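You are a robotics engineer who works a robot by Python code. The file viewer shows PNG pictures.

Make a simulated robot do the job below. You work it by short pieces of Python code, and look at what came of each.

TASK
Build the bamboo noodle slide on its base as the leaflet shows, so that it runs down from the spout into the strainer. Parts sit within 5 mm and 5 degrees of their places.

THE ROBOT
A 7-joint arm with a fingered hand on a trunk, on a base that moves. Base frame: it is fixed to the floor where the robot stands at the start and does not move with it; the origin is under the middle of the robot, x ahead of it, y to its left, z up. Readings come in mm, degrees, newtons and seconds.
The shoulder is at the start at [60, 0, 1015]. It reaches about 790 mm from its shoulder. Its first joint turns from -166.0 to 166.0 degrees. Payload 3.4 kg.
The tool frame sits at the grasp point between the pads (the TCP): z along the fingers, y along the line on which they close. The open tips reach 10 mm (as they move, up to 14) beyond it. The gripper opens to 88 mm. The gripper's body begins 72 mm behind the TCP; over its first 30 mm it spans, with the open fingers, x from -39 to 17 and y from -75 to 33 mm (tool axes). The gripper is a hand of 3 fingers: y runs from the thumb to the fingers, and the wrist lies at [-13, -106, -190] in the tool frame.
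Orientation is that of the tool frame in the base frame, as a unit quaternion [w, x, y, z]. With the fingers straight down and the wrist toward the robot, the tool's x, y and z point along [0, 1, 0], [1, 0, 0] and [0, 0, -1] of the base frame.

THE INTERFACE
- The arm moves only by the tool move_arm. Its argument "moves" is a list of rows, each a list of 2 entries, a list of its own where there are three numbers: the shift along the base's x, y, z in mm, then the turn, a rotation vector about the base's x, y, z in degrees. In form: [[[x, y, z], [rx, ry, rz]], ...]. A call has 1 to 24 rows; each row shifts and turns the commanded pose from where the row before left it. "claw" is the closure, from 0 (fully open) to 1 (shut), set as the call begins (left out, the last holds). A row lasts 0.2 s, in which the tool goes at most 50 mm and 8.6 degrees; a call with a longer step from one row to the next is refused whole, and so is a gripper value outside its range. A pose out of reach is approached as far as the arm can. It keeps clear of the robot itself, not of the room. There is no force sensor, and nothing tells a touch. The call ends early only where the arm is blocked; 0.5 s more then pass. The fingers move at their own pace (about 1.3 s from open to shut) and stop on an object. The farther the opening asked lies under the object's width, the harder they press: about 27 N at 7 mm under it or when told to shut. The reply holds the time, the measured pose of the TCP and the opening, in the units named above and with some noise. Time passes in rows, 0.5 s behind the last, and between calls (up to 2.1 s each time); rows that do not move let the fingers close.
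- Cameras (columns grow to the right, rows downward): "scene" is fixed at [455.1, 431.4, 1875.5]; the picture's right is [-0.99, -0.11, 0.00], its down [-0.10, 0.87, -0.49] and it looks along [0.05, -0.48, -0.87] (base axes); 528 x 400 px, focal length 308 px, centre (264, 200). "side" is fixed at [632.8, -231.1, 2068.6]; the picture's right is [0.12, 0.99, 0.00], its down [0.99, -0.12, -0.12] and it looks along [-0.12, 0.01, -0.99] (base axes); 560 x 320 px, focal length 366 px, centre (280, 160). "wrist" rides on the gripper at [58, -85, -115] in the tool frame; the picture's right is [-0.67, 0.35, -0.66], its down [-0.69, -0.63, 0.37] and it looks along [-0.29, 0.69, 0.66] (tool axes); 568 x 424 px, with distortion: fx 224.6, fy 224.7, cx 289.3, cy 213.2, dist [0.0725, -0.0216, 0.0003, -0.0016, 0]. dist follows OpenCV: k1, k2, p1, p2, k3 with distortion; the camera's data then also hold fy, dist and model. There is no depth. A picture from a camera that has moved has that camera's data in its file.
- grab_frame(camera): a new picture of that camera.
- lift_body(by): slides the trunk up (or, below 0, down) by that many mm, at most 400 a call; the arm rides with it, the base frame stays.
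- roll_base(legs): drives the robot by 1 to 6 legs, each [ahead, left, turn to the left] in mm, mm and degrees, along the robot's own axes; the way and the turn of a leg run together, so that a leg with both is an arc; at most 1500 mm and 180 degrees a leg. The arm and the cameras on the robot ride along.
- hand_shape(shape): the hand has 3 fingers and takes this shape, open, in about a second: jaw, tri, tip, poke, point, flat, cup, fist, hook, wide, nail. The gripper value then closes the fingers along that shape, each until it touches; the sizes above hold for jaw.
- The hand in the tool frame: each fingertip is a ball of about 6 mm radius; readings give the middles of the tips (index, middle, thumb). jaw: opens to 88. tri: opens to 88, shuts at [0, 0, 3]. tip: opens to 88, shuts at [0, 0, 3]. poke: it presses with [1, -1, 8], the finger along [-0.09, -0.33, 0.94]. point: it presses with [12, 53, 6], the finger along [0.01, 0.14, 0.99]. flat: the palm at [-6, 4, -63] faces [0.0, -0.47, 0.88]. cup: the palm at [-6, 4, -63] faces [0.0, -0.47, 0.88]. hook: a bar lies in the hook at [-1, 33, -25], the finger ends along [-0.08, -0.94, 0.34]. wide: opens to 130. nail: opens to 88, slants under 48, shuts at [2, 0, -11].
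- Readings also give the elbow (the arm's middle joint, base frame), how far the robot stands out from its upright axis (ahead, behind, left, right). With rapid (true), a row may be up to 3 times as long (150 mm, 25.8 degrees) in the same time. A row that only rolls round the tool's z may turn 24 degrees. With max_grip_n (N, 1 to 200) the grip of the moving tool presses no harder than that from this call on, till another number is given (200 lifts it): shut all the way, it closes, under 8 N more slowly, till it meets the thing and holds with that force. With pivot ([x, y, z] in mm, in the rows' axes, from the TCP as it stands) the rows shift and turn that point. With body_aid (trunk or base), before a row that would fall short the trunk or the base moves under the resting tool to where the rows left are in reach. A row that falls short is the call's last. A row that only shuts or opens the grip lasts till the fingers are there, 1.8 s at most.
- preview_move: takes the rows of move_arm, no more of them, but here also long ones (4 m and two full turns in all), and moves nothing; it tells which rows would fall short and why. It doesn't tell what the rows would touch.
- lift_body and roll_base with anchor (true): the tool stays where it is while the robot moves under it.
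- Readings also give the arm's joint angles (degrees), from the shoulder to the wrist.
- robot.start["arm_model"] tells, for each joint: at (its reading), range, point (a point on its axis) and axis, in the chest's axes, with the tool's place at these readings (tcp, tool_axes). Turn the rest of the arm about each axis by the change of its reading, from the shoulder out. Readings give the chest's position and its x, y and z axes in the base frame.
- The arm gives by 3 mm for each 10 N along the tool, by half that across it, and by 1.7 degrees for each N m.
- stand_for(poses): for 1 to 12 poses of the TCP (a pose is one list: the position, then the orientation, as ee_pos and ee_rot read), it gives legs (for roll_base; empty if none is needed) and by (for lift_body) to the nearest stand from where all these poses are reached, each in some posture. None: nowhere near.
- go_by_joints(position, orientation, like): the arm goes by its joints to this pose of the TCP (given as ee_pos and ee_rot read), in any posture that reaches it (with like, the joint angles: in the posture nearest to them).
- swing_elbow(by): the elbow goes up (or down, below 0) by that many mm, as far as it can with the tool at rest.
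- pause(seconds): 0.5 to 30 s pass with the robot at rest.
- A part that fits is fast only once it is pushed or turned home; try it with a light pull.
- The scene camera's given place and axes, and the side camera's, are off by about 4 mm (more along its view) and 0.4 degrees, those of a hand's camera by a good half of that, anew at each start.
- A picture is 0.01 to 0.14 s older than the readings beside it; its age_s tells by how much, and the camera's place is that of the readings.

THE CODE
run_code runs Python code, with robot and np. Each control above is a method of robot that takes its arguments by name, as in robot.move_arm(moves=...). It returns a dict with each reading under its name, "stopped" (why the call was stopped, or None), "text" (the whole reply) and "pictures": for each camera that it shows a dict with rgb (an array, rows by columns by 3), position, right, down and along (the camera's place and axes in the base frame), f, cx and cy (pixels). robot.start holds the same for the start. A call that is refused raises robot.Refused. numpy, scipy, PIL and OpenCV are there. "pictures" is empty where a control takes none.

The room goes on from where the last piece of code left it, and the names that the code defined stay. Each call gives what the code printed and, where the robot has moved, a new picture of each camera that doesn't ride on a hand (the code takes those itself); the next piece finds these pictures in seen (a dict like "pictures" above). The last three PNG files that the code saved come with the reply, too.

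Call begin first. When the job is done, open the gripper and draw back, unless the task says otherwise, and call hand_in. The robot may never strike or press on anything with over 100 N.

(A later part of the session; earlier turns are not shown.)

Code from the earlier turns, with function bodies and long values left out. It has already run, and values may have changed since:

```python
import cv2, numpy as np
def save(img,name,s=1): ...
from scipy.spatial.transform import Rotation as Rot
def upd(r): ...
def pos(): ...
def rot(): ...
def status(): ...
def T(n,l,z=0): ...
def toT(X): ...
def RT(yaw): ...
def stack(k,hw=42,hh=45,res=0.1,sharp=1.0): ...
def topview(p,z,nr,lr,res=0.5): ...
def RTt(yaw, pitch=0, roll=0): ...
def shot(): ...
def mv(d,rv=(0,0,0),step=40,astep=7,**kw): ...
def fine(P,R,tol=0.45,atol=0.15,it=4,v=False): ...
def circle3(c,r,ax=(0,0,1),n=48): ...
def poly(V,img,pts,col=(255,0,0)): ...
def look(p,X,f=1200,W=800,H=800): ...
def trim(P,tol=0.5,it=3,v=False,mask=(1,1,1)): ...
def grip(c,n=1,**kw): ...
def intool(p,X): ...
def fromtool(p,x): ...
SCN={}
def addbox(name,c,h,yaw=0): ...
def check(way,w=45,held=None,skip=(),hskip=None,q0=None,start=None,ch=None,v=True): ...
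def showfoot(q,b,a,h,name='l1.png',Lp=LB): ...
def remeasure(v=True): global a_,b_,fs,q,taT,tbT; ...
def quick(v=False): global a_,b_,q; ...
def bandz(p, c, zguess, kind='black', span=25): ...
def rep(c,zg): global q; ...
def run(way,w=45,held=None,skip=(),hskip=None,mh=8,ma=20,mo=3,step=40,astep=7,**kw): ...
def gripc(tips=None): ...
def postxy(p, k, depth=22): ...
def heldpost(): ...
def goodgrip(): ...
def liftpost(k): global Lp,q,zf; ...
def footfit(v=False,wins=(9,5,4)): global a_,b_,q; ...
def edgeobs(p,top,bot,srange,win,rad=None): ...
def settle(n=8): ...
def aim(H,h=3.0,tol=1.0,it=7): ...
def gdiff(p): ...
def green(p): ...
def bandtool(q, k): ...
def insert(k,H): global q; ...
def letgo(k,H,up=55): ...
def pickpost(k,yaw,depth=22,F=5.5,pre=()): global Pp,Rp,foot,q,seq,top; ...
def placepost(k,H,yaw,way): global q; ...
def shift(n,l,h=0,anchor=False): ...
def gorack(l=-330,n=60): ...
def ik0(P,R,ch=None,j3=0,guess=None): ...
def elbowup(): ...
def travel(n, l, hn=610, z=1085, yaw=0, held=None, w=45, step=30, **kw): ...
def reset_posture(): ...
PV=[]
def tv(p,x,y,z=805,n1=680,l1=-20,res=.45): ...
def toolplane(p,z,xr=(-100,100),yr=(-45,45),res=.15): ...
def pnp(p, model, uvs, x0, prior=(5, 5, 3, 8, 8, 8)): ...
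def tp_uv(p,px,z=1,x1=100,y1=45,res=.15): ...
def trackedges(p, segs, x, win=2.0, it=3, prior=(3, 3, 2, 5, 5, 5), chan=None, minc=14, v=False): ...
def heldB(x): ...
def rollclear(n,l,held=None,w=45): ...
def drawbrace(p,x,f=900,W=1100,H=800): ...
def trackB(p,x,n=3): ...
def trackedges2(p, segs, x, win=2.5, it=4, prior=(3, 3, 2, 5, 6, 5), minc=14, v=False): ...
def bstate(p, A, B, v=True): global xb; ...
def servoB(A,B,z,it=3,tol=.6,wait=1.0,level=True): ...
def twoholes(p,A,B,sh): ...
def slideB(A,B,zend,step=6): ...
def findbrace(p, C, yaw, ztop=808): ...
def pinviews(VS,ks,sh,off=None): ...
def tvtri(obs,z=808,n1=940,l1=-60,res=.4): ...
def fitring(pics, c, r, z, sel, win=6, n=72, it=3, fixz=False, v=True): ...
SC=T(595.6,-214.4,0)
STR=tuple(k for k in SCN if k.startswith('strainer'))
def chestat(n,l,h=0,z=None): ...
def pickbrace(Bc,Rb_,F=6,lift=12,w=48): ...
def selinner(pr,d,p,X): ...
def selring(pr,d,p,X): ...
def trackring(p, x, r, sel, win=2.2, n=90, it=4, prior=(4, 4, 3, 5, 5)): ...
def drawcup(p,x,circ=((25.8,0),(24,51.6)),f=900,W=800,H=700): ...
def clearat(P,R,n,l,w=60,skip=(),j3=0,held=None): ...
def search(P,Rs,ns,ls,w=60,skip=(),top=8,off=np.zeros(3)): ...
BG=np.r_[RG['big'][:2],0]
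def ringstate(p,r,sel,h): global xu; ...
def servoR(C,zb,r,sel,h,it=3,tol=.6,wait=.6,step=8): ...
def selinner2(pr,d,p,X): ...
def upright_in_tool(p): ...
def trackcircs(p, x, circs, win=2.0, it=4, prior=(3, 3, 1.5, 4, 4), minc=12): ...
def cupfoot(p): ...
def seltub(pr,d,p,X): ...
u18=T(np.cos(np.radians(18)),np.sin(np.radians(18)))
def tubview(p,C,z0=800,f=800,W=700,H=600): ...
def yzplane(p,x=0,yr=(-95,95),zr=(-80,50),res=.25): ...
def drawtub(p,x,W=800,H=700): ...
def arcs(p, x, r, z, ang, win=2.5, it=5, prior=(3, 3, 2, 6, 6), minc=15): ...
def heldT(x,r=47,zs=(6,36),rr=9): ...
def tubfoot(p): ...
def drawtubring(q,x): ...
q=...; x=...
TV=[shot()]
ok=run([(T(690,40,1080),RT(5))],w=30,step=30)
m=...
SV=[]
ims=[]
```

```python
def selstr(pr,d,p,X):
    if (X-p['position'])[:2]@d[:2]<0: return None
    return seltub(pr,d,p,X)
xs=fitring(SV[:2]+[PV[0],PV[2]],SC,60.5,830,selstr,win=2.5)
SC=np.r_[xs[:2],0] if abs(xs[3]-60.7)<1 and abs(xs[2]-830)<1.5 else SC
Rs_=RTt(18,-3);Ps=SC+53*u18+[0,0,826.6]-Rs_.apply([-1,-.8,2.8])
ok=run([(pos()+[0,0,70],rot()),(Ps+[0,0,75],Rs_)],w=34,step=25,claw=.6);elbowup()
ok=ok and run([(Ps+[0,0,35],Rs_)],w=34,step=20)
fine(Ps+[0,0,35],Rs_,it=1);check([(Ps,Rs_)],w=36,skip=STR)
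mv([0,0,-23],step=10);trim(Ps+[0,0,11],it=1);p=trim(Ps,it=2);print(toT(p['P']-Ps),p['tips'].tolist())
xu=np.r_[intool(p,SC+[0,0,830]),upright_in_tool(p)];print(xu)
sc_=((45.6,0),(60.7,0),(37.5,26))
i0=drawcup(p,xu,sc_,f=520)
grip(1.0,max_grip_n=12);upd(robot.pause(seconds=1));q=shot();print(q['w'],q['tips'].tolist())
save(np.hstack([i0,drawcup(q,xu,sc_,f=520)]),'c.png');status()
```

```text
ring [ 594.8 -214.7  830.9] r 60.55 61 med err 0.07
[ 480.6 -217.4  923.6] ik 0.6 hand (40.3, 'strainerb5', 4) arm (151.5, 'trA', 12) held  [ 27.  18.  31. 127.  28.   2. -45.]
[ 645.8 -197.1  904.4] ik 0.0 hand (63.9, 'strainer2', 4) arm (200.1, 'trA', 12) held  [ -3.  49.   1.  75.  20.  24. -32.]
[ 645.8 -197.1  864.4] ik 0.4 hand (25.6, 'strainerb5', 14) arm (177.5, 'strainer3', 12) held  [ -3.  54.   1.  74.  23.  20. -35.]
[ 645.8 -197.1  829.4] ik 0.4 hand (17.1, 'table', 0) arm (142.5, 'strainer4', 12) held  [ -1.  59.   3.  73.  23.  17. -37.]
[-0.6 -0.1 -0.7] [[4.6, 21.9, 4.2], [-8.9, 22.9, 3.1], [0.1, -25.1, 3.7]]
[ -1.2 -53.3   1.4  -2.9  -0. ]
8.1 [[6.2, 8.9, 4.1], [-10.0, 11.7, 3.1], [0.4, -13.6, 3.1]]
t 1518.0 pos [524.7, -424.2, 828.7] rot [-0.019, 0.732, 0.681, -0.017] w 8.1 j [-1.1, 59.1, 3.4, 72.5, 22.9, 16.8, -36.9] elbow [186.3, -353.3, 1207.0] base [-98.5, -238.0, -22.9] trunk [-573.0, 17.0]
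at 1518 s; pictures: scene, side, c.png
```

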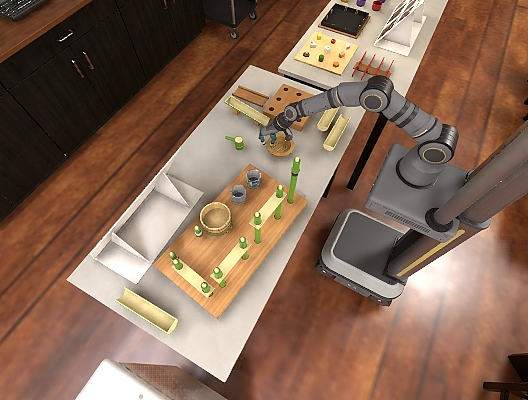

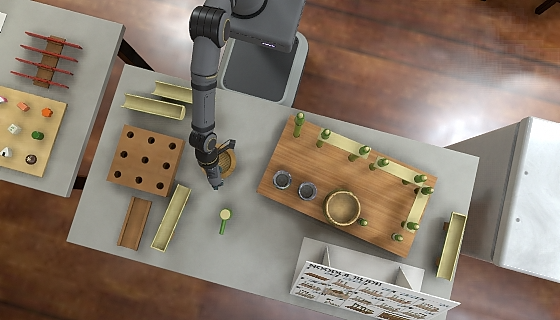

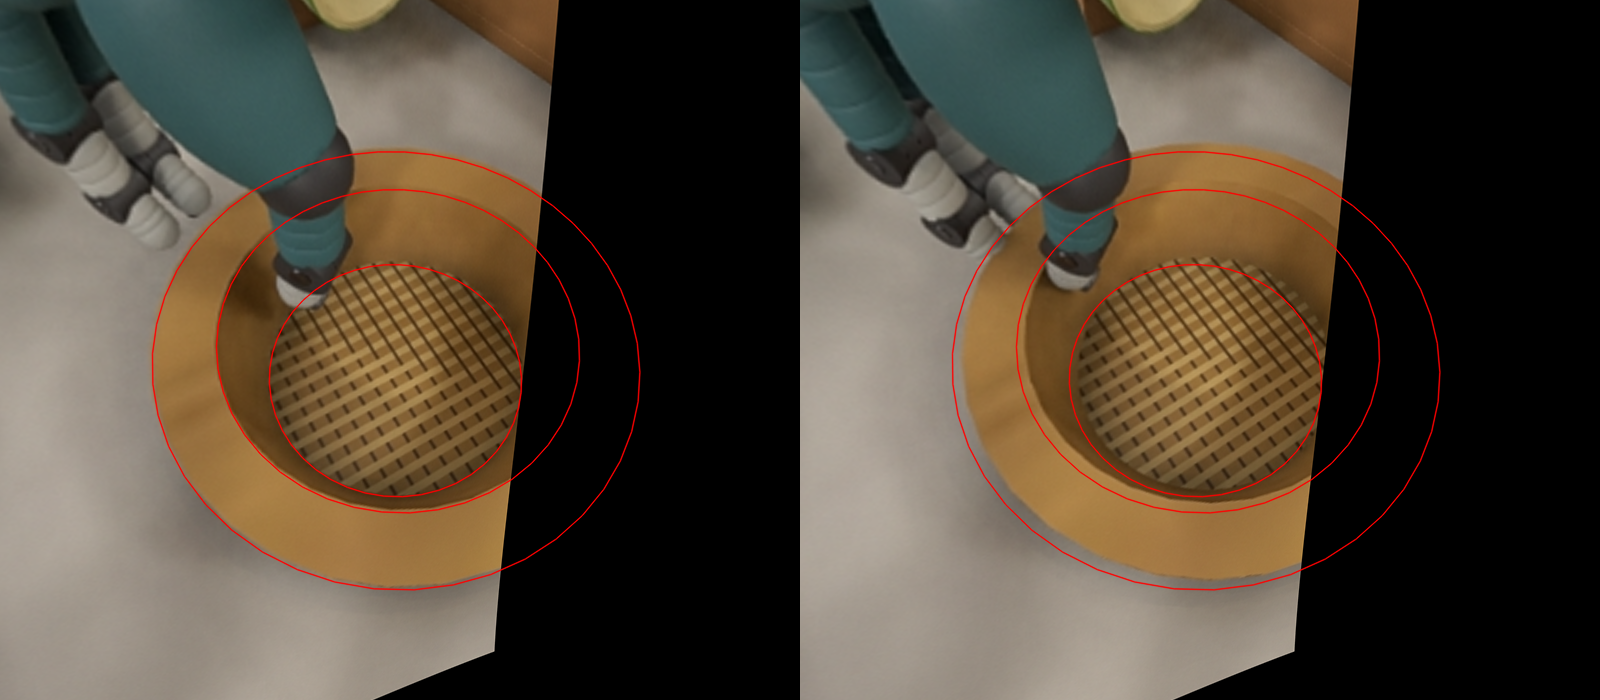

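```python
SA=[(60.6,0,-20,75,40),(60.6,0,130,180,20),(45.5,0,-20,70,30)]
x=np.array([-4.5,-54.5,1.0,-2.9,0]);x,n,e=arcs(q,x,0,0,SA,win=4,prior=(3,3,1,3,3));x,n,e=arcs(q,x,0,0,SA,prior=(3,3,1,3,3));print(x,n,e)
for i in range(3):
    mv([0,0,4],step=2);upd(robot.pause(seconds=.5));q=shot();x,n,e=arcs(q,x,0,0,SA,win=4);x,n,e=arcs(q,x,0,0,SA);print(x,n,e,q['w'],q['tips'].tolist())
i0=drawcup(q,x,sc_,f=520)
upd(robot.pause(seconds=3));q=shot();x,n,e=arcs(q,x,0,0,SA,win=4);x,n,e=arcs(q,x,0,0,SA);print(x,n,e,q['w'],q['tips'].tolist())
save(np.hstack([i0,drawcup(q,x,sc_,f=520)]),'c.png')
```

```text
[ -3.8 -53.9   0.2  -1.7  -1.2] 90 0.21
[ -0.8 -53.7   1.1  -2.2  -2.4] 90 0.15 7.3 [[6.2, 8.9, 4.1], [-9.2, 10.4, 3.6], [0.1, -12.5, 2.4]]
[ -0.8 -53.7   1.1  -2.1  -2.5] 90 0.14 7.3 [[6.2, 8.9, 4.1], [-9.2, 10.4, 3.6], [0.1, -12.5, 2.4]]
[ -0.9 -53.7   1.2  -2.3  -2.5] 90 0.13 7.3 [[6.2, 8.9, 4.1], [-9.2, 10.4, 3.6], [0.1, -12.5, 2.4]]
[ -2.6 -53.6   1.   -2.1  -2. ] 90 0.21 7.2 [[6.2, 8.9, 4.1], [-8.6, 10.4, 3.0], [0.1, -12.5, 2.8]]
at 1525 s; pictures: scene, side, c.png
```

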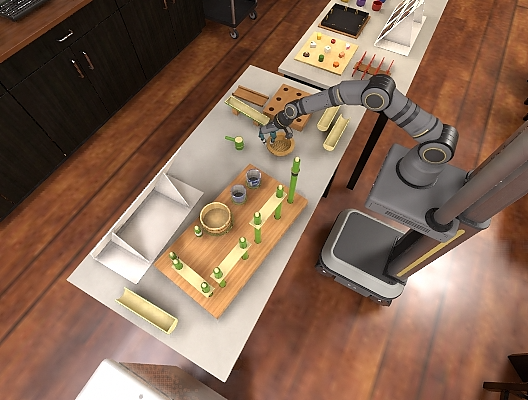

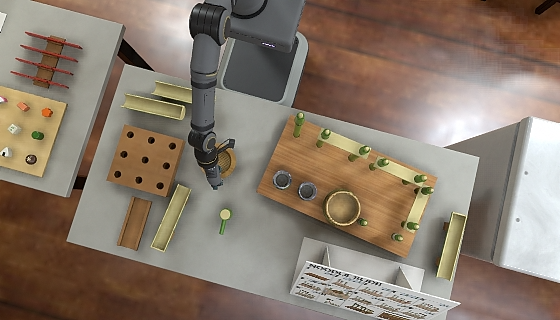

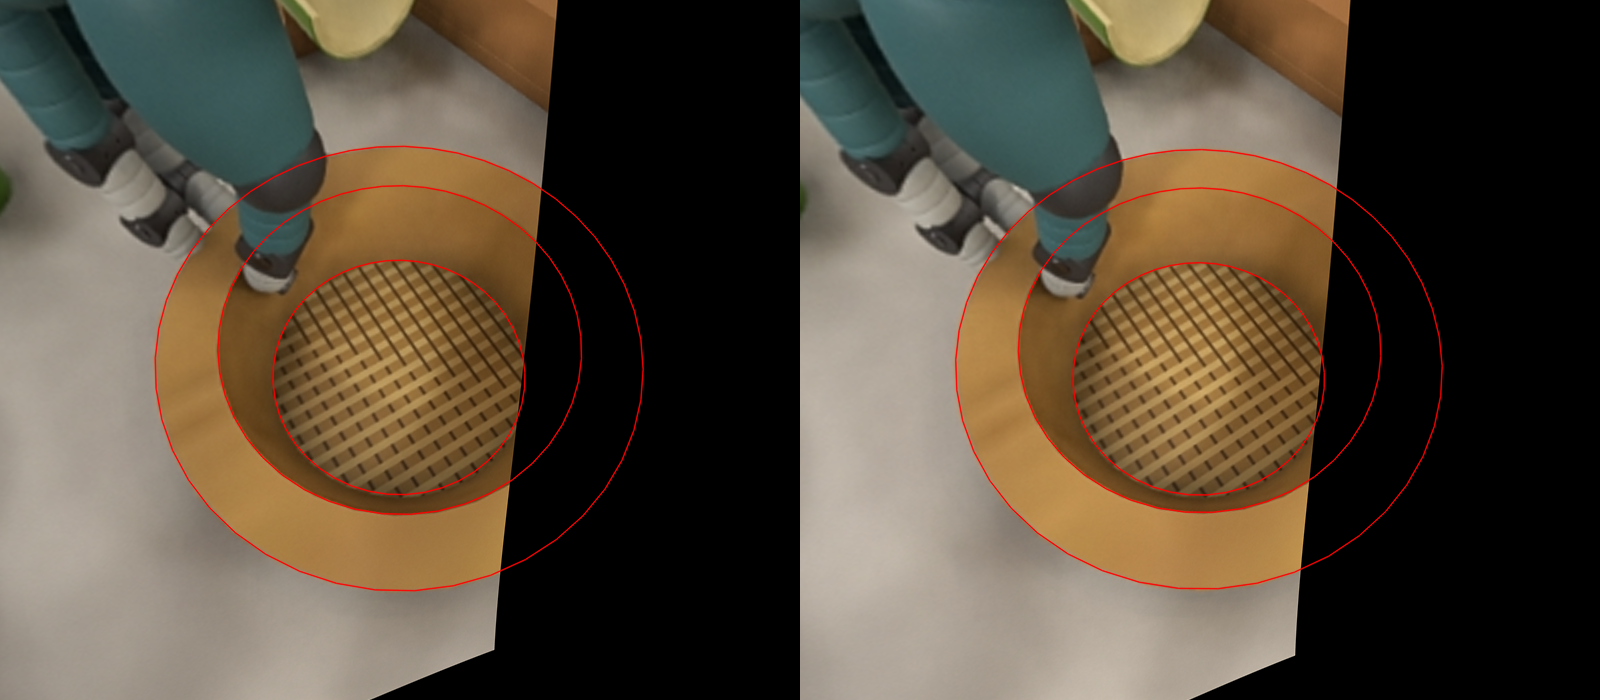

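```python
xu=x.copy()
for k in STR: del SCN[k]
HS=np.vstack([heldT(xu,53,(4,),8),heldT(xu,34,(22,),9)]);p0=toT(pos())
ok=run([(T(p0[0],p0[1],900),rot())],w=14,held=HS,mh=2,mo=2,step=10)
q=shot();x,n,e=arcs(q,xu,0,0,SA,win=4);print(x,n,e,q['w'])
Rs2=RTt(20,-2.2)
ok=ok and q['w']>4 and run([(T(585,-270,1070),Rs2)],w=14,held=HS,step=18)
q=shot();x,n,e=arcs(q,xu,0,0,SA,win=4);print(x,n,e,q['w'])
m=rollclear(125,-240,HS,14);print(m)
if ok and m[0]>20:
    shift(125,-240);m=rollclear(130,20,HS,14);print(m)
    if m[0]>20:
        shift(130,20);elbowup()
        Ph=BG+[0,0,889]-Rs2.apply(xu[:3])
        o=check([(Ph+[0,0,70],Rs2),(Ph,Rs2)],w=36,held=HS,hskip=('board','tubP'),skip=('board','tubP'))
q=shot();x,n,e=arcs(q,xu,0,0,SA,win=4);print(x,n,e,q['w'])
```

```text
[ 645.6 -196.5  900. ] ik 0.4 hand (48.9, 'table', 4) arm (193.1, 'rimF', 12) held (30.0, 'table', 35) [ -4.  49.  -0.  75.  22.  24. -33.]
[  0.3 -53.6   0.7  -1.3  -4.4] 90 0.13 6.5
[ 585. -270. 1070.] ik 0.4 hand (103.6, 'table', 4) arm (208.5, 'black', 10) held (84.7, 'table', 35) [  7.  22.   1.  86.  22.  42. -40.]
[ -1.3 -53.8   0.7  -1.5  -4.3] 87 0.13 6.4
(188.3, 'rimF', 74)
baseT [ 127.7 -240.2   -1.3] hand [ 710.6 -255.  1070.2] [7.4, 22.8, 1.4, 85.1, 21.5, 42.5, -39.2]
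(126.5, 'leaflet', 8)
baseT [127.6  19.   -0.9] hand [ 710.8    6.5 1069.1] [7.4, 22.8, 1.4, 85.1, 21.5, 42.5, -39.2]
[689.1 244.1 958. ] ik 0.3 hand (66.3, 'whB', 0) arm (100.7, 'blueB', 11) held (43.0, 'whB', 36) [-31.  34.  -8.  90.   5.  21.   0.]
[689.1 244.1 888. ] ik 0.4 hand (40.4, 'whB', 0) arm (61.0, 'blueB', 10) held (7.9, 'whB', 16) [-29.  42.  -6.  91.   6.  12.  -1.]
[ -2.6 -53.6   1.   -2.1  -2. ] 4 9 6.7
at 1533 s; pictures: scene, side
```

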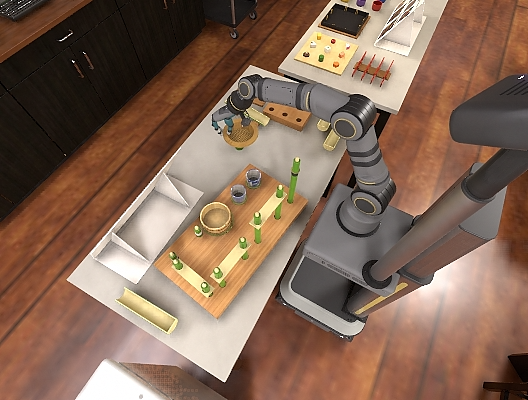

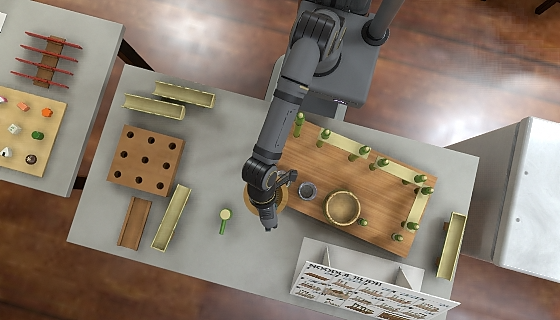

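```python
i0=drawcup(q,xu,sc_,f=520)
q=shot();x,n,e=arcs(q,xu,0,0,SA,win=4);print(x,n,e,q['w'],q['tips'].tolist())
save(np.hstack([i0,drawcup(q,x,sc_,f=520)]),'c.png')
```

```text
[ -2.6 -53.6   1.   -2.1  -2. ] 4 9 6.7 [[5.9, 7.6, 4.1], [-9.4, 11.8, 2.8], [-2.6, -13.6, 2.8]]
at 1533 s; pictures: c.png
```

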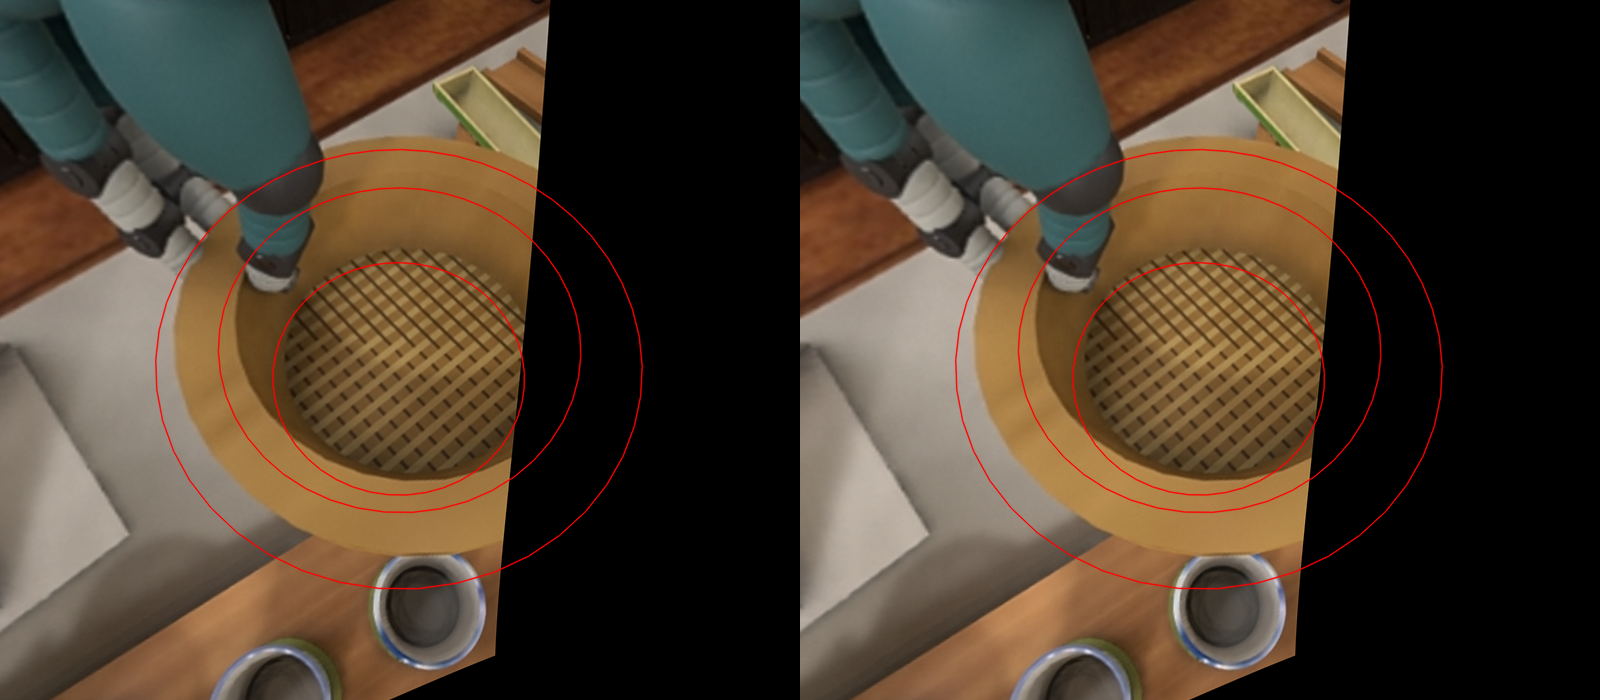

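```python
def strfit(p,x0):
    best=None
    for dx in (0,-4,4):
        x,n,e=arcs(p,x0+[dx,0,0,0,0],0,0,SA,win=4,prior=(5,3,2,4,5));x,n,e=arcs(p,x,0,0,SA)
        if best is None or (n-100*e)>(best[1]-100*best[2]): best=(x,n,e)
        if n>70 and e<.25: break
    return best
xu,n,e=strfit(q,np.array([-10,-53,.7,-1.5,-4.5]));print(xu,n,e)
def strstate(p):
    global xu
    x,n,e=strfit(p,xu)
    if n>45 and e<.4: xu=x
    Rr=Rot.from_rotvec([xu[3],xu[4],0],degrees=True);t=fromtool(p,xu[:3]);ax=p['Rt'].apply(Rr.apply([0,0,-1]))
    print('xu',xu,n,e,'top',toT(t-BG),'tilt',np.degrees(toT(ax)[:2]),p['w'],round(p['P'][2],1));return t,ax
def level_rv(ax):
    a=np.cross(ax,[0,0,1.]);return np.degrees(a)
t,ax=strstate(q)
Rn=Rot.from_rotvec(level_rv(ax),degrees=True)*rot()
HS=np.vstack([heldT(xu,53,(4,),8),heldT(xu,34,(22,),9)])
ok=run([(BG+[0,0,985]+T(10,-90)-Rn.apply(xu[:3]),Rn),(BG+[0,0,940]-Rn.apply(xu[:3]),Rn)],w=14,held=HS,step=18)
upd(robot.pause(seconds=.5));q=shot();t,ax=strstate(q);save(drawcup(q,xu,sc_,f=520),'c.png')
```

```text
[ -9.9 -53.8   0.1  -2.   -0.7] 87 0.22
xu [ -9.9 -53.8   0.1  -2.   -0.7] 87 0.22 top [  23.9 -243.8 1071.6] tilt [0.1 1. ] 6.7 1069.3
[696.8 160.9 983.2] ik 0.3 hand (74.7, 'leaflet', 22) arm (108.1, 'black', 9) held (61.0, 'cup1', 28) [-14.  27.  -1.  95.  13.  23. -17.]
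[686.8 250.9 938.2] ik 0.4 hand (45.4, 'whB', 0) arm (85.2, 'blueB', 11) held (27.9, 'tubP', 37) [-32.  36.  -9.  91.   8.  18.  -1.]
xu [ -3.1 -54.4   1.9  -2.9  -1.2] 83 0.16 top [ -4.1   8.4 937.5] tilt [-1.3  0.1] 6.4 937.8
at 1538 s; pictures: scene, side, c.png
```

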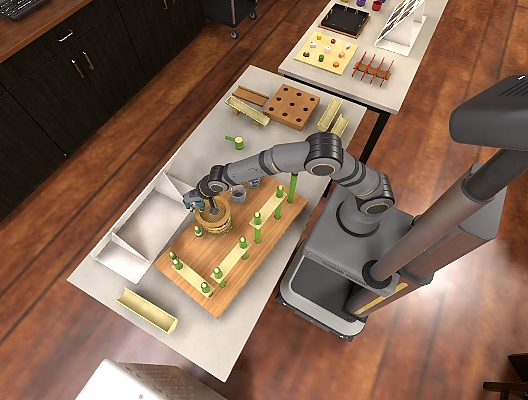

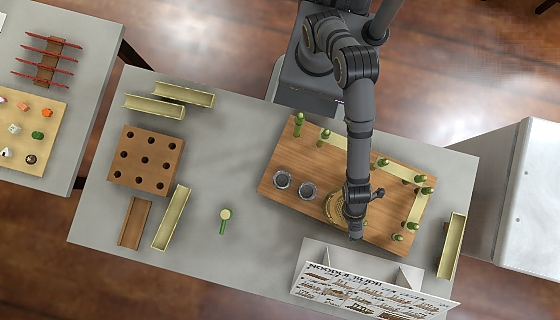

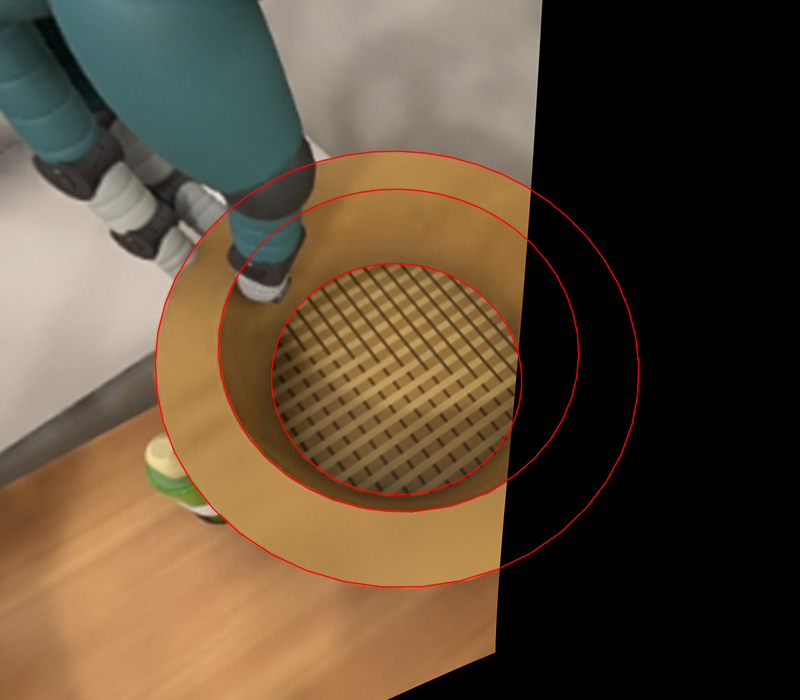

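```python
for zt in (918,905,896,892):
    r=mv(BG+[0,0,zt]-t,step=8);upd(robot.pause(seconds=.5));q=shot();t,ax=strstate(q)
    if r['stopped'] or q['w']<3: break
save(drawcup(q,xu,sc_,f=520),'c.png')
```

```text
xu [ -3.1 -54.4   1.8  -2.9  -1.2] 89 0.13 top [  1.4  -0.9 916.7] tilt [-1.3  0.1] 6.4 916.9
xu [ -1.5 -54.5   1.9  -3.3  -2.2] 84 0.21 top [ -1.5   1.5 905.2] tilt [-2.   0.8] 6.7 905.4
xu [ -1.4 -54.4   2.1  -3.4  -2.4] 87 0.21 top [ -0.    1.1 896.4] tilt [-2.1  1. ] 6.7 896.8
xu [ -2.  -54.3   1.7  -2.8  -1.5] 88 0.2 top [  1.3  -0.9 892.2] tilt [-1.3  0.3] 6.6 892.3
at 1543 s; pictures: scene, side, c.png
```

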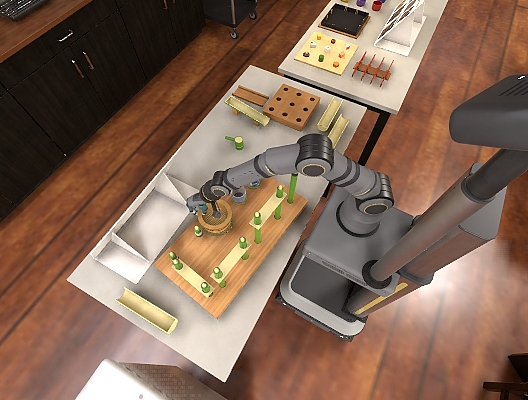

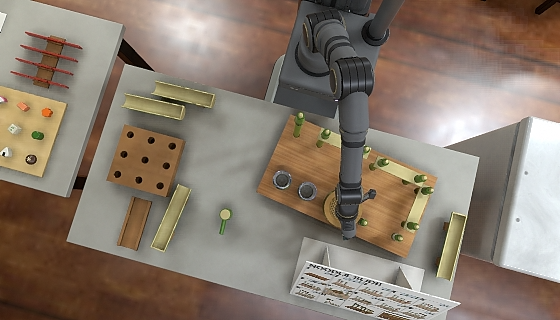

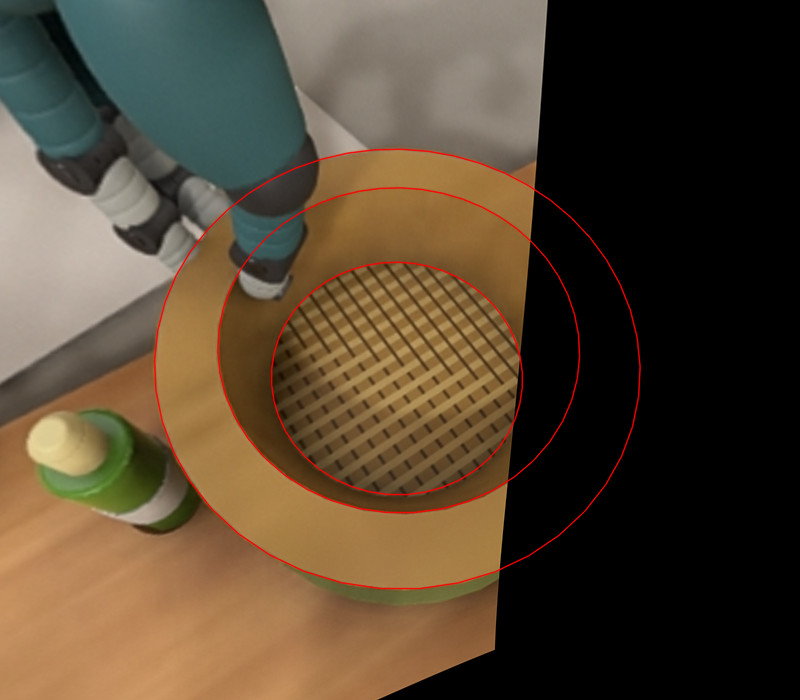

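```python
mv(T(-0.7,0.5,-2),step=2);q=shot();t,ax=strstate(q)
for i in range(4):
    z0=t[2];mv([0,0,-1.3],step=2);q=shot();t,ax=strstate(q)
    if t[2]>z0-.45 and i>0: break
save(drawcup(q,xu,sc_,f=520),'c.png')
```

```text
xu [ -2.2 -54.3   1.5  -2.7  -1.3] 90 0.19 top [  0.3  -0.5 890.3] tilt [-1.1  0.2] 6.6 890.1
xu [ -2.2 -54.3   0.7  -1.8  -1.1] 88 0.17 top [ -0.   -0.5 889.3] tilt [-0.1  0.3] 6.6 888.3
xu [ -2.3 -54.3   0.3  -1.8  -1.1] 90 0.17 top [  0.3  -0.8 889.4] tilt [-0.2  0.4] 6.6 888.1
at 1545 s; pictures: scene, side, c.png
```

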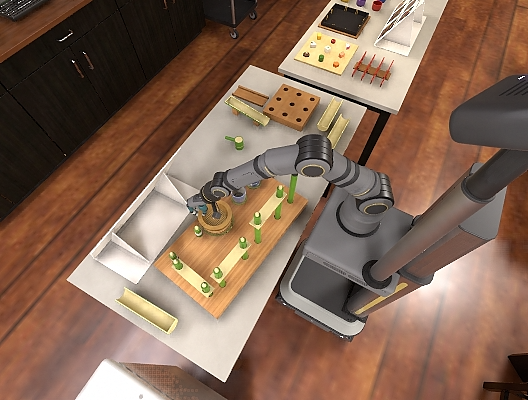

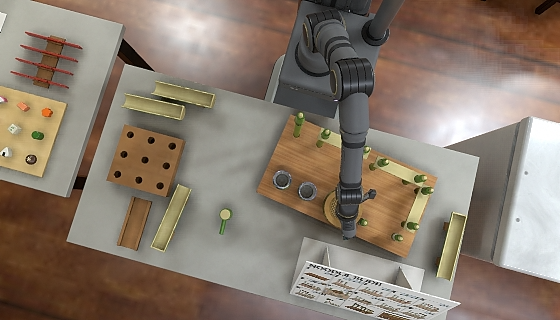

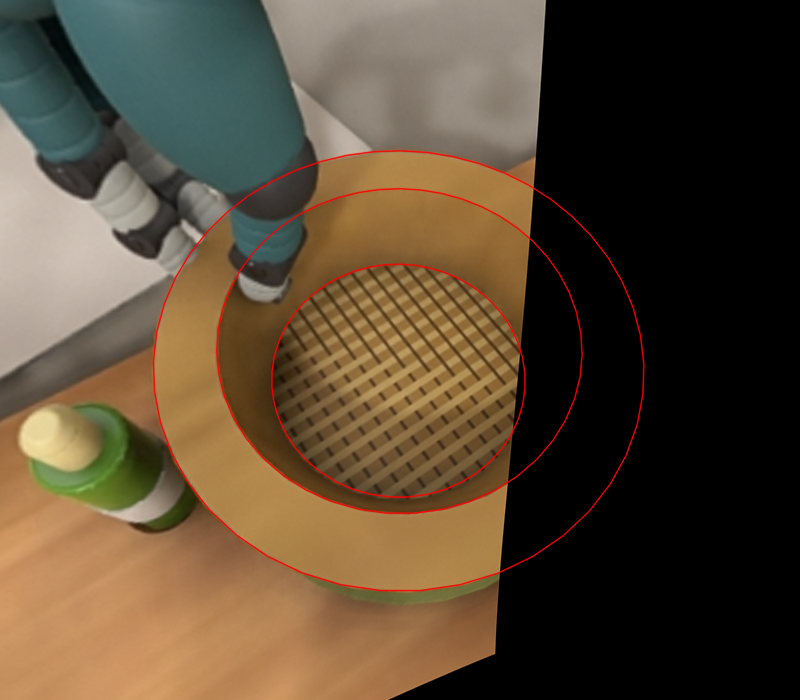

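```python
mv([0,0,0.8]);grip(0.6);upd(robot.pause(seconds=.5))
ok=run([(pos()+[0,0,60],rot())],w=36,step=12,mh=3);TV=[shot()]
del SCN['tubP']
for i,a in enumerate(np.arange(0,180,15)): addbox('str%d'%i,BG+[0,0,862.7],[58.5,17,26.7],a)
STR=tuple('str%d'%i for i in range(12))
if ok and run([(T(660,150,1030),RT(25))],w=36,step=25):
    upd(robot.pause(seconds=.5));TV.append(shot())
ims=[]
for q_ in TV:
    V=look(q_,BG+[0,0,870],f=3.4*np.linalg.norm(q_['position']-BG-[0,0,860]),W=520,H=520);img=np.ascontiguousarray(V['rgb'])
    for r_,z_ in ((60.6,889.3),(45.5,889.3)): poly(V,img,circle3(BG+[0,0,z_],r_))
    ims.append(img)
save(np.hstack(ims),'c.png')
save(np.hstack([stack(8),stack(9)]),'p89.png');save(np.hstack([stack(10),stack(11)]),'p1011.png')
```

```text
[690.3 242.3 947.6] ik 0.3 hand (12.3, 'tubP', 14) arm (68.8, 'blueB', 11) held  [-30.  35.  -7.  91.   7.  19.  -2.]
[ 660.  150. 1030.] ik 0.5 hand (57.8, 'str0', 0) arm (101.9, 'blueB', 11) held  [ -8.  15.   5. 104.  17.  25. -27.]
at 1551 s; pictures: scene, side, c.png, p89.png, p1011.png
```

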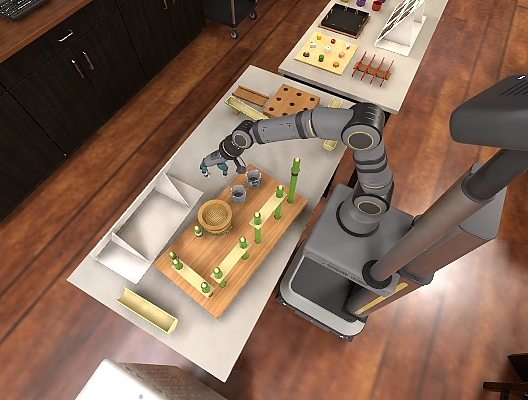

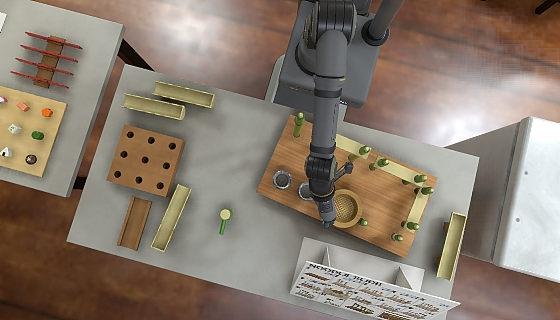

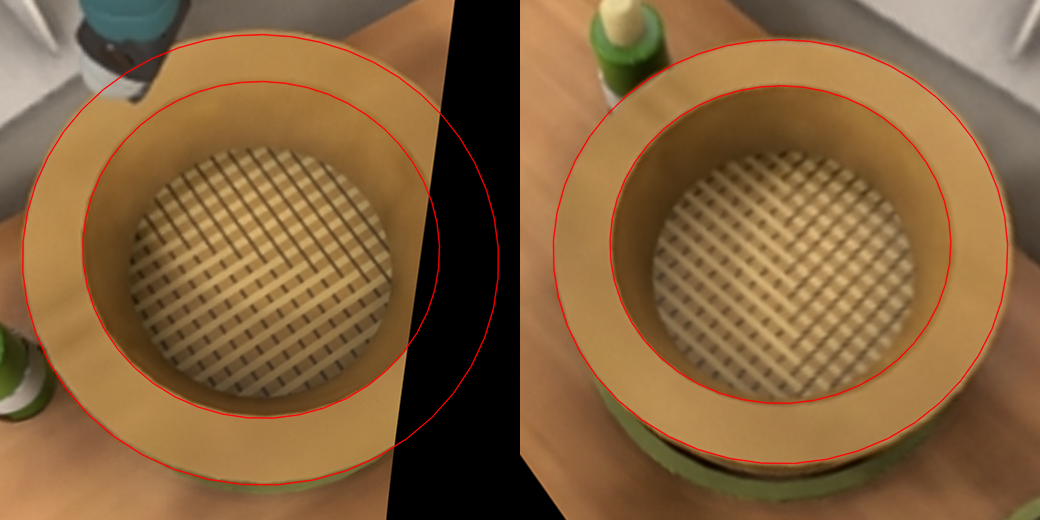

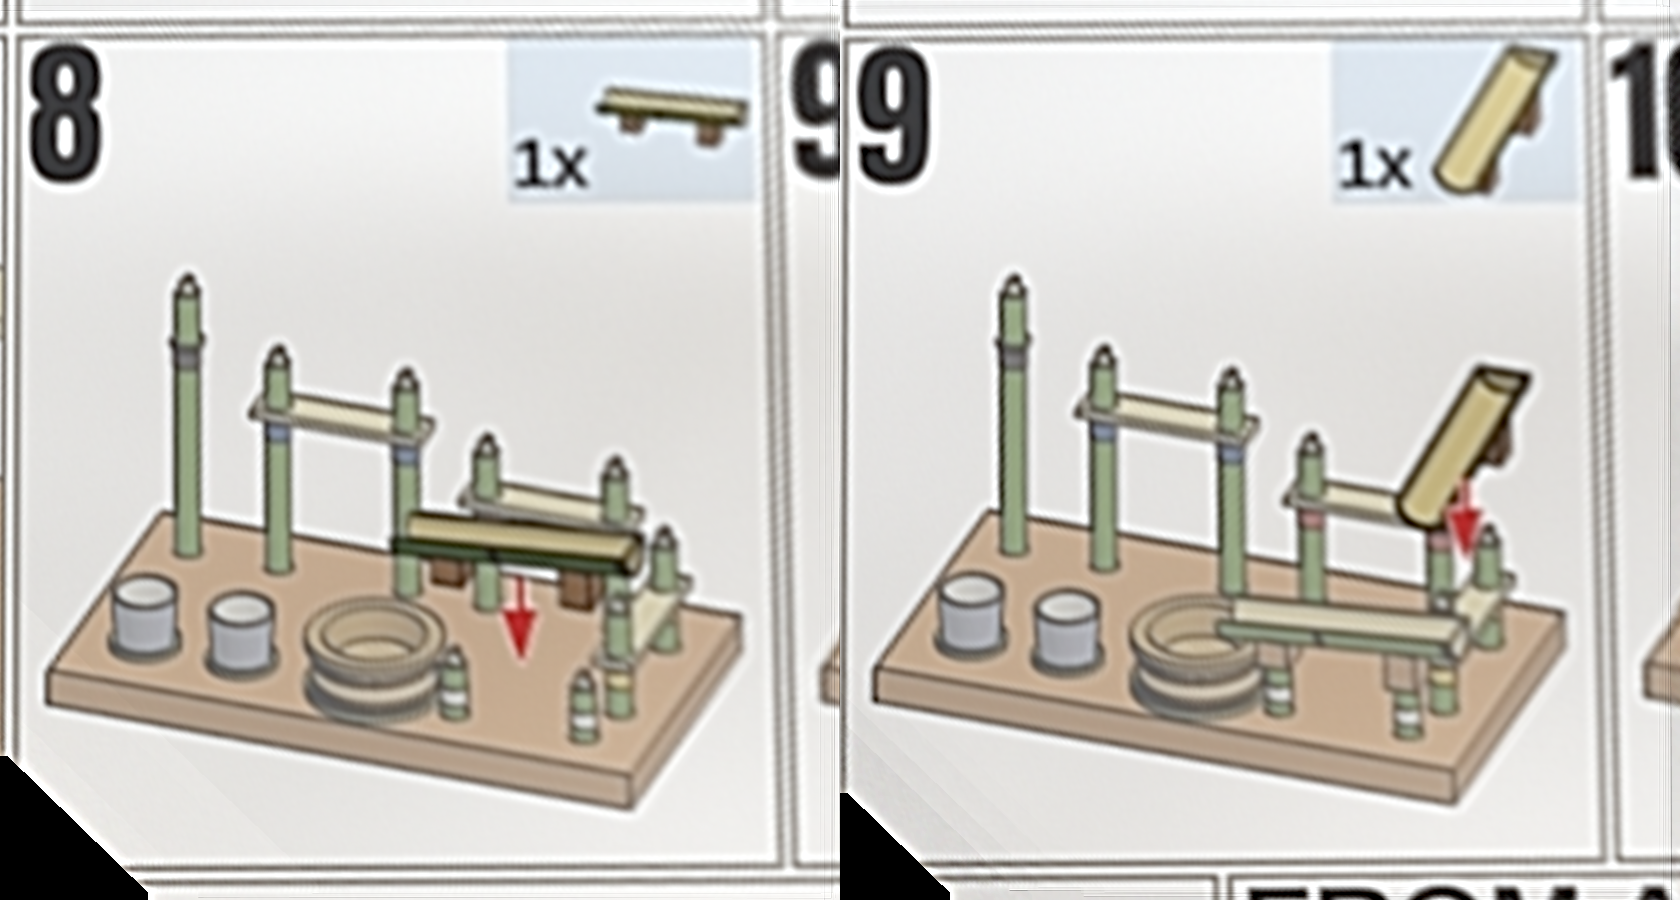

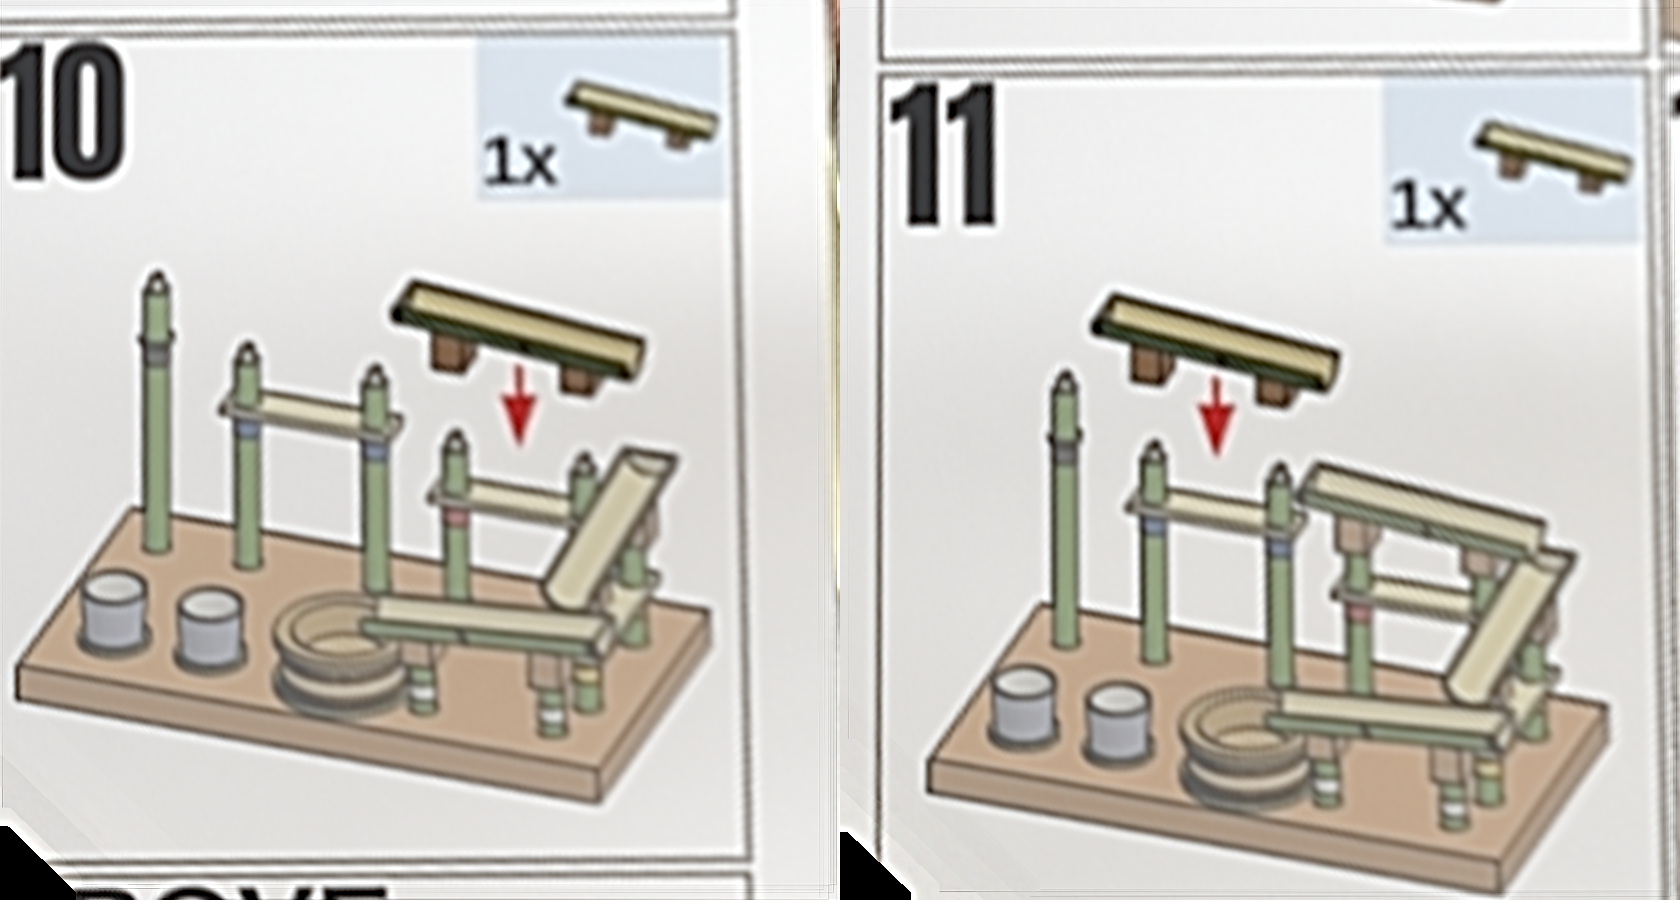

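```python
ok=run([(T(690,20,1090),RT(0))],w=36,step=30);elbowup()
m=rollclear(110,-240,None,36);print(m)
if ok and m[0]>20:
    shift(110,-240);m=rollclear(-110,-380,None,36);print(m)
    if m[0]>20: shift(-110,-380)
AV=[]
for n_,l_,z_,yw_ in [(490,-440,1000,0),(470,-560,950,0),(440,-400,930,0),(400,-470,900,0),(400,-330,900,0),(430,-330,920,-70)]:
    if run([(T(n_,l_,z_),RT(yw_))],w=36,step=30):
        upd(robot.pause(seconds=.5));AV.append(shot())
save(np.vstack([np.hstack([topview(q_,850,(360,530),(-620,-260),res=.45) for q_ in AV[i:i+2]]) for i in (0,2,4)]),'t.png');status()
```

```text
[ 690.   20. 1090.] ik 0.3 hand (101.7, 'leaflet', 11) arm (118.0, 'black', 10) held  [-7. 13. -9. 96.  5. 35. -5.]
(135.0, 'leaflet', 8)
baseT [ 109.  -242.1   -1.1] hand [ 669.6 -243.2 1090.2] [-6.5, 12.4, -8.1, 96.6, 5.2, 34.2, -5.2]
(214.4, 'trB', 4)
baseT [-107.8 -382.    -1. ] hand [ 450.1 -384.4 1089.8] [-6.5, 12.5, -8.1, 96.5, 5.3, 34.1, -5.3]
[ 490. -440. 1000.] ik 0.5 hand (128.3, 'trB', 14) arm (284.8, 'trA', 12) held  [  5.  28.  -3.  92.  16.  24. -21.]
[ 470. -560.  950.] ik 0.4 hand (89.0, 'trB', 0) arm (253.3, 'trA', 12) held  [ 31.  36.   9.  90.  26.  23. -47.]
[ 440. -400.  930.] ik 0.6 hand (54.4, 'trB', 0) arm (219.5, 'trA', 12) held  [  2.  25.  -1. 111.  24.   7. -27.]
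[ 400. -470.  900.] ik 0.1 hand (40.3, 'trA', 0) arm (209.6, 'trA', 12) held  [ 38.  28.  26. 118.  21.   1. -42.]
[ 400. -330.  900.] ik 0.6 hand (28.1, 'trA', 0) arm (197.9, 'trA', 12) held  [-16.  24.  -8. 121.  41.  -2. -33.]
[ 430. -330.  920.] ik 0.3 hand (29.2, 'trA', 0) arm (189.7, 'black', 11) held  [-69.  79. -82.  90.  47.  60.  60.]
t 1569.9 pos [275.0, -465.6, 921.7] rot [0.001, 1.0, -0.019, 0.003] w 35.3 j [-69.0, 78.4, -81.8, 89.7, 46.3, 60.3, 61.0] elbow [13.2, -178.8, 1145.4] base [-243.0, -313.8, -23.0] trunk [-573.0, 17.0]
at 1570 s; pictures: scene, side, t.png
```

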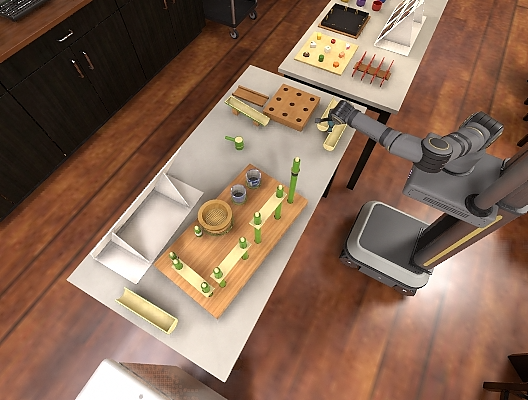

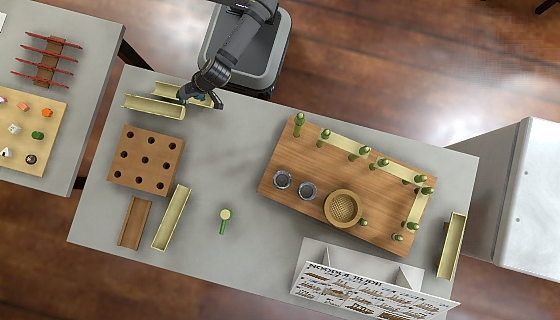

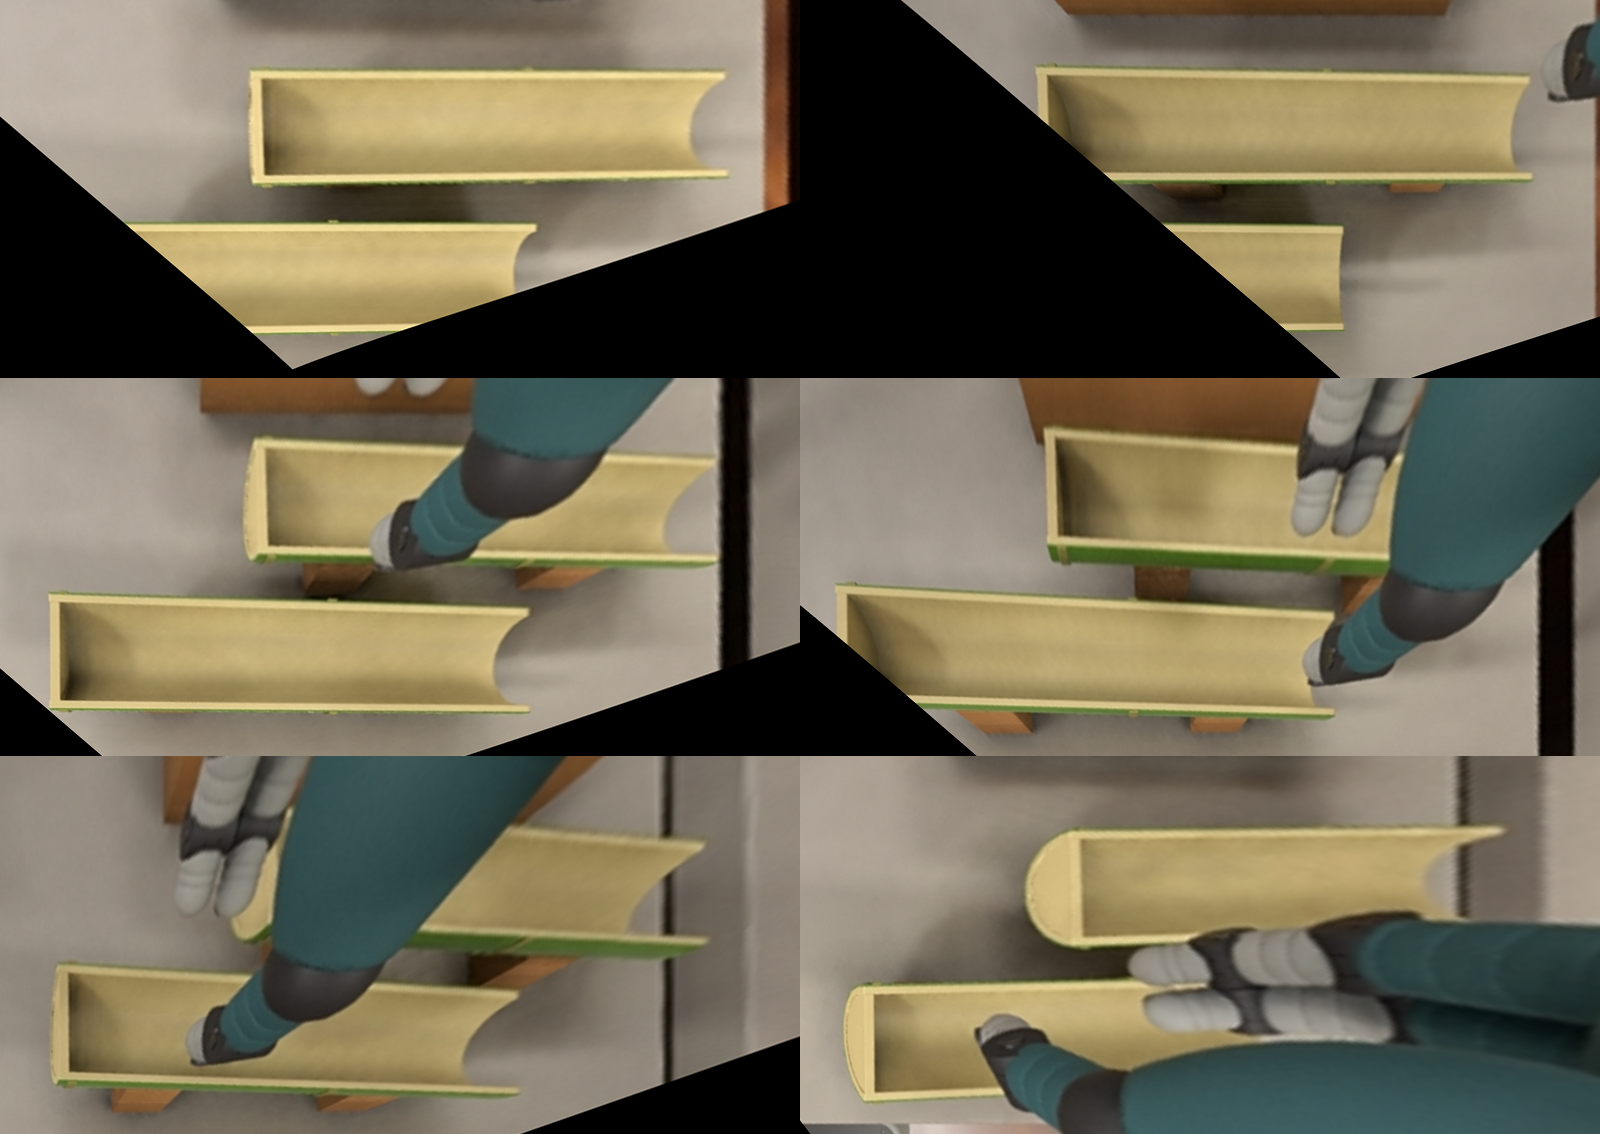

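```python
def TT(lst): 
    X,e=tvtri([(AV[i],x,y) for i,x,y in lst],z=850,n1=530,l1=-260,res=.45);return X,e
ptsA=dict(cf=[(2,50,217),(3,37,208),(4,58,209),(5,63,229)],cn=[(2,50,329),(4,57,325),(5,63,342)],of=[(2,529,231),(3,533,234),(4,518,235),(0,537,225),(1,543,226)],on=[(2,529,333),(3,533,336),(4,520,336),(1,543,329)],
 f1a=[(3,188,354),(4,113,356)],f1b=[(3,232,355),(4,158,357)],f2a=[(3,391,353),(4,318,353)],f2b=[(3,437,354),(4,363,354)])
ptsB=dict(cf=[(0,251,71),(1,238,67),(2,254,61),(3,246,51),(5,270,74)],cn=[(0,253,183),(2,256,174),(3,248,166),(5,271,186)],of=[(0,725,72),(1,730,75),(2,715,80),(4,703,86),(5,704,71)],on=[(0,728,177),(1,732,180),(2,717,184),(4,709,186)])
for nm,pts in (('A',ptsA),('B',ptsB)):
    for k,v in pts.items():
        X,e=TT(v);print(nm,k,toT(X),e)
save(np.vstack([np.hstack([topview(AV[i],800,(370,440),(-500,-290),res=.26) for i in (3,4)]),np.hstack([topview(AV[i],800,(435,505),(-590,-380),res=.26) for i in (2,3)])]),'t.png')
save(AV[4]['rgb'],'w.png',2.5)
```

```text
A cf [ 428.5 -285.4  860. ] [0.3 0.4 0.  0.3]
A cn [ 380.1 -285.2  859.2] [0.4 0.4 0.2]
A of [ 429.7 -504.4  842. ] [0.5 0.7 0.4 0.8 0.2]
A on [ 381.7 -504.1  842.3] [0.4 0.4 0.2 0.3]
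A f1a [ 387.8 -322.4  799. ] [0.5 0.5]
A f1b [ 386.8 -348.6  800. ] [0.5 0.5]
A f2a [ 388.2 -441.8  801.1] [0.1 0.1]
A f2b [ 387.9 -468.8  800.3] [0.1 0.1]
B cf [ 494.6 -373.3  860. ] [0.1 0.3 0.6 0.5 0.3]
B cn [ 446.6 -374.   859.7] [0.5 0.4 0.4 0.1]
B of [ 500.2 -592.   841.9] [0.5 0.3 0.3 0.3 0.2]
B on [ 451.5 -592.6  842.6] [0.6 0.3 0.7 0.7]
at 1570 s; pictures: t.png, w.png
```

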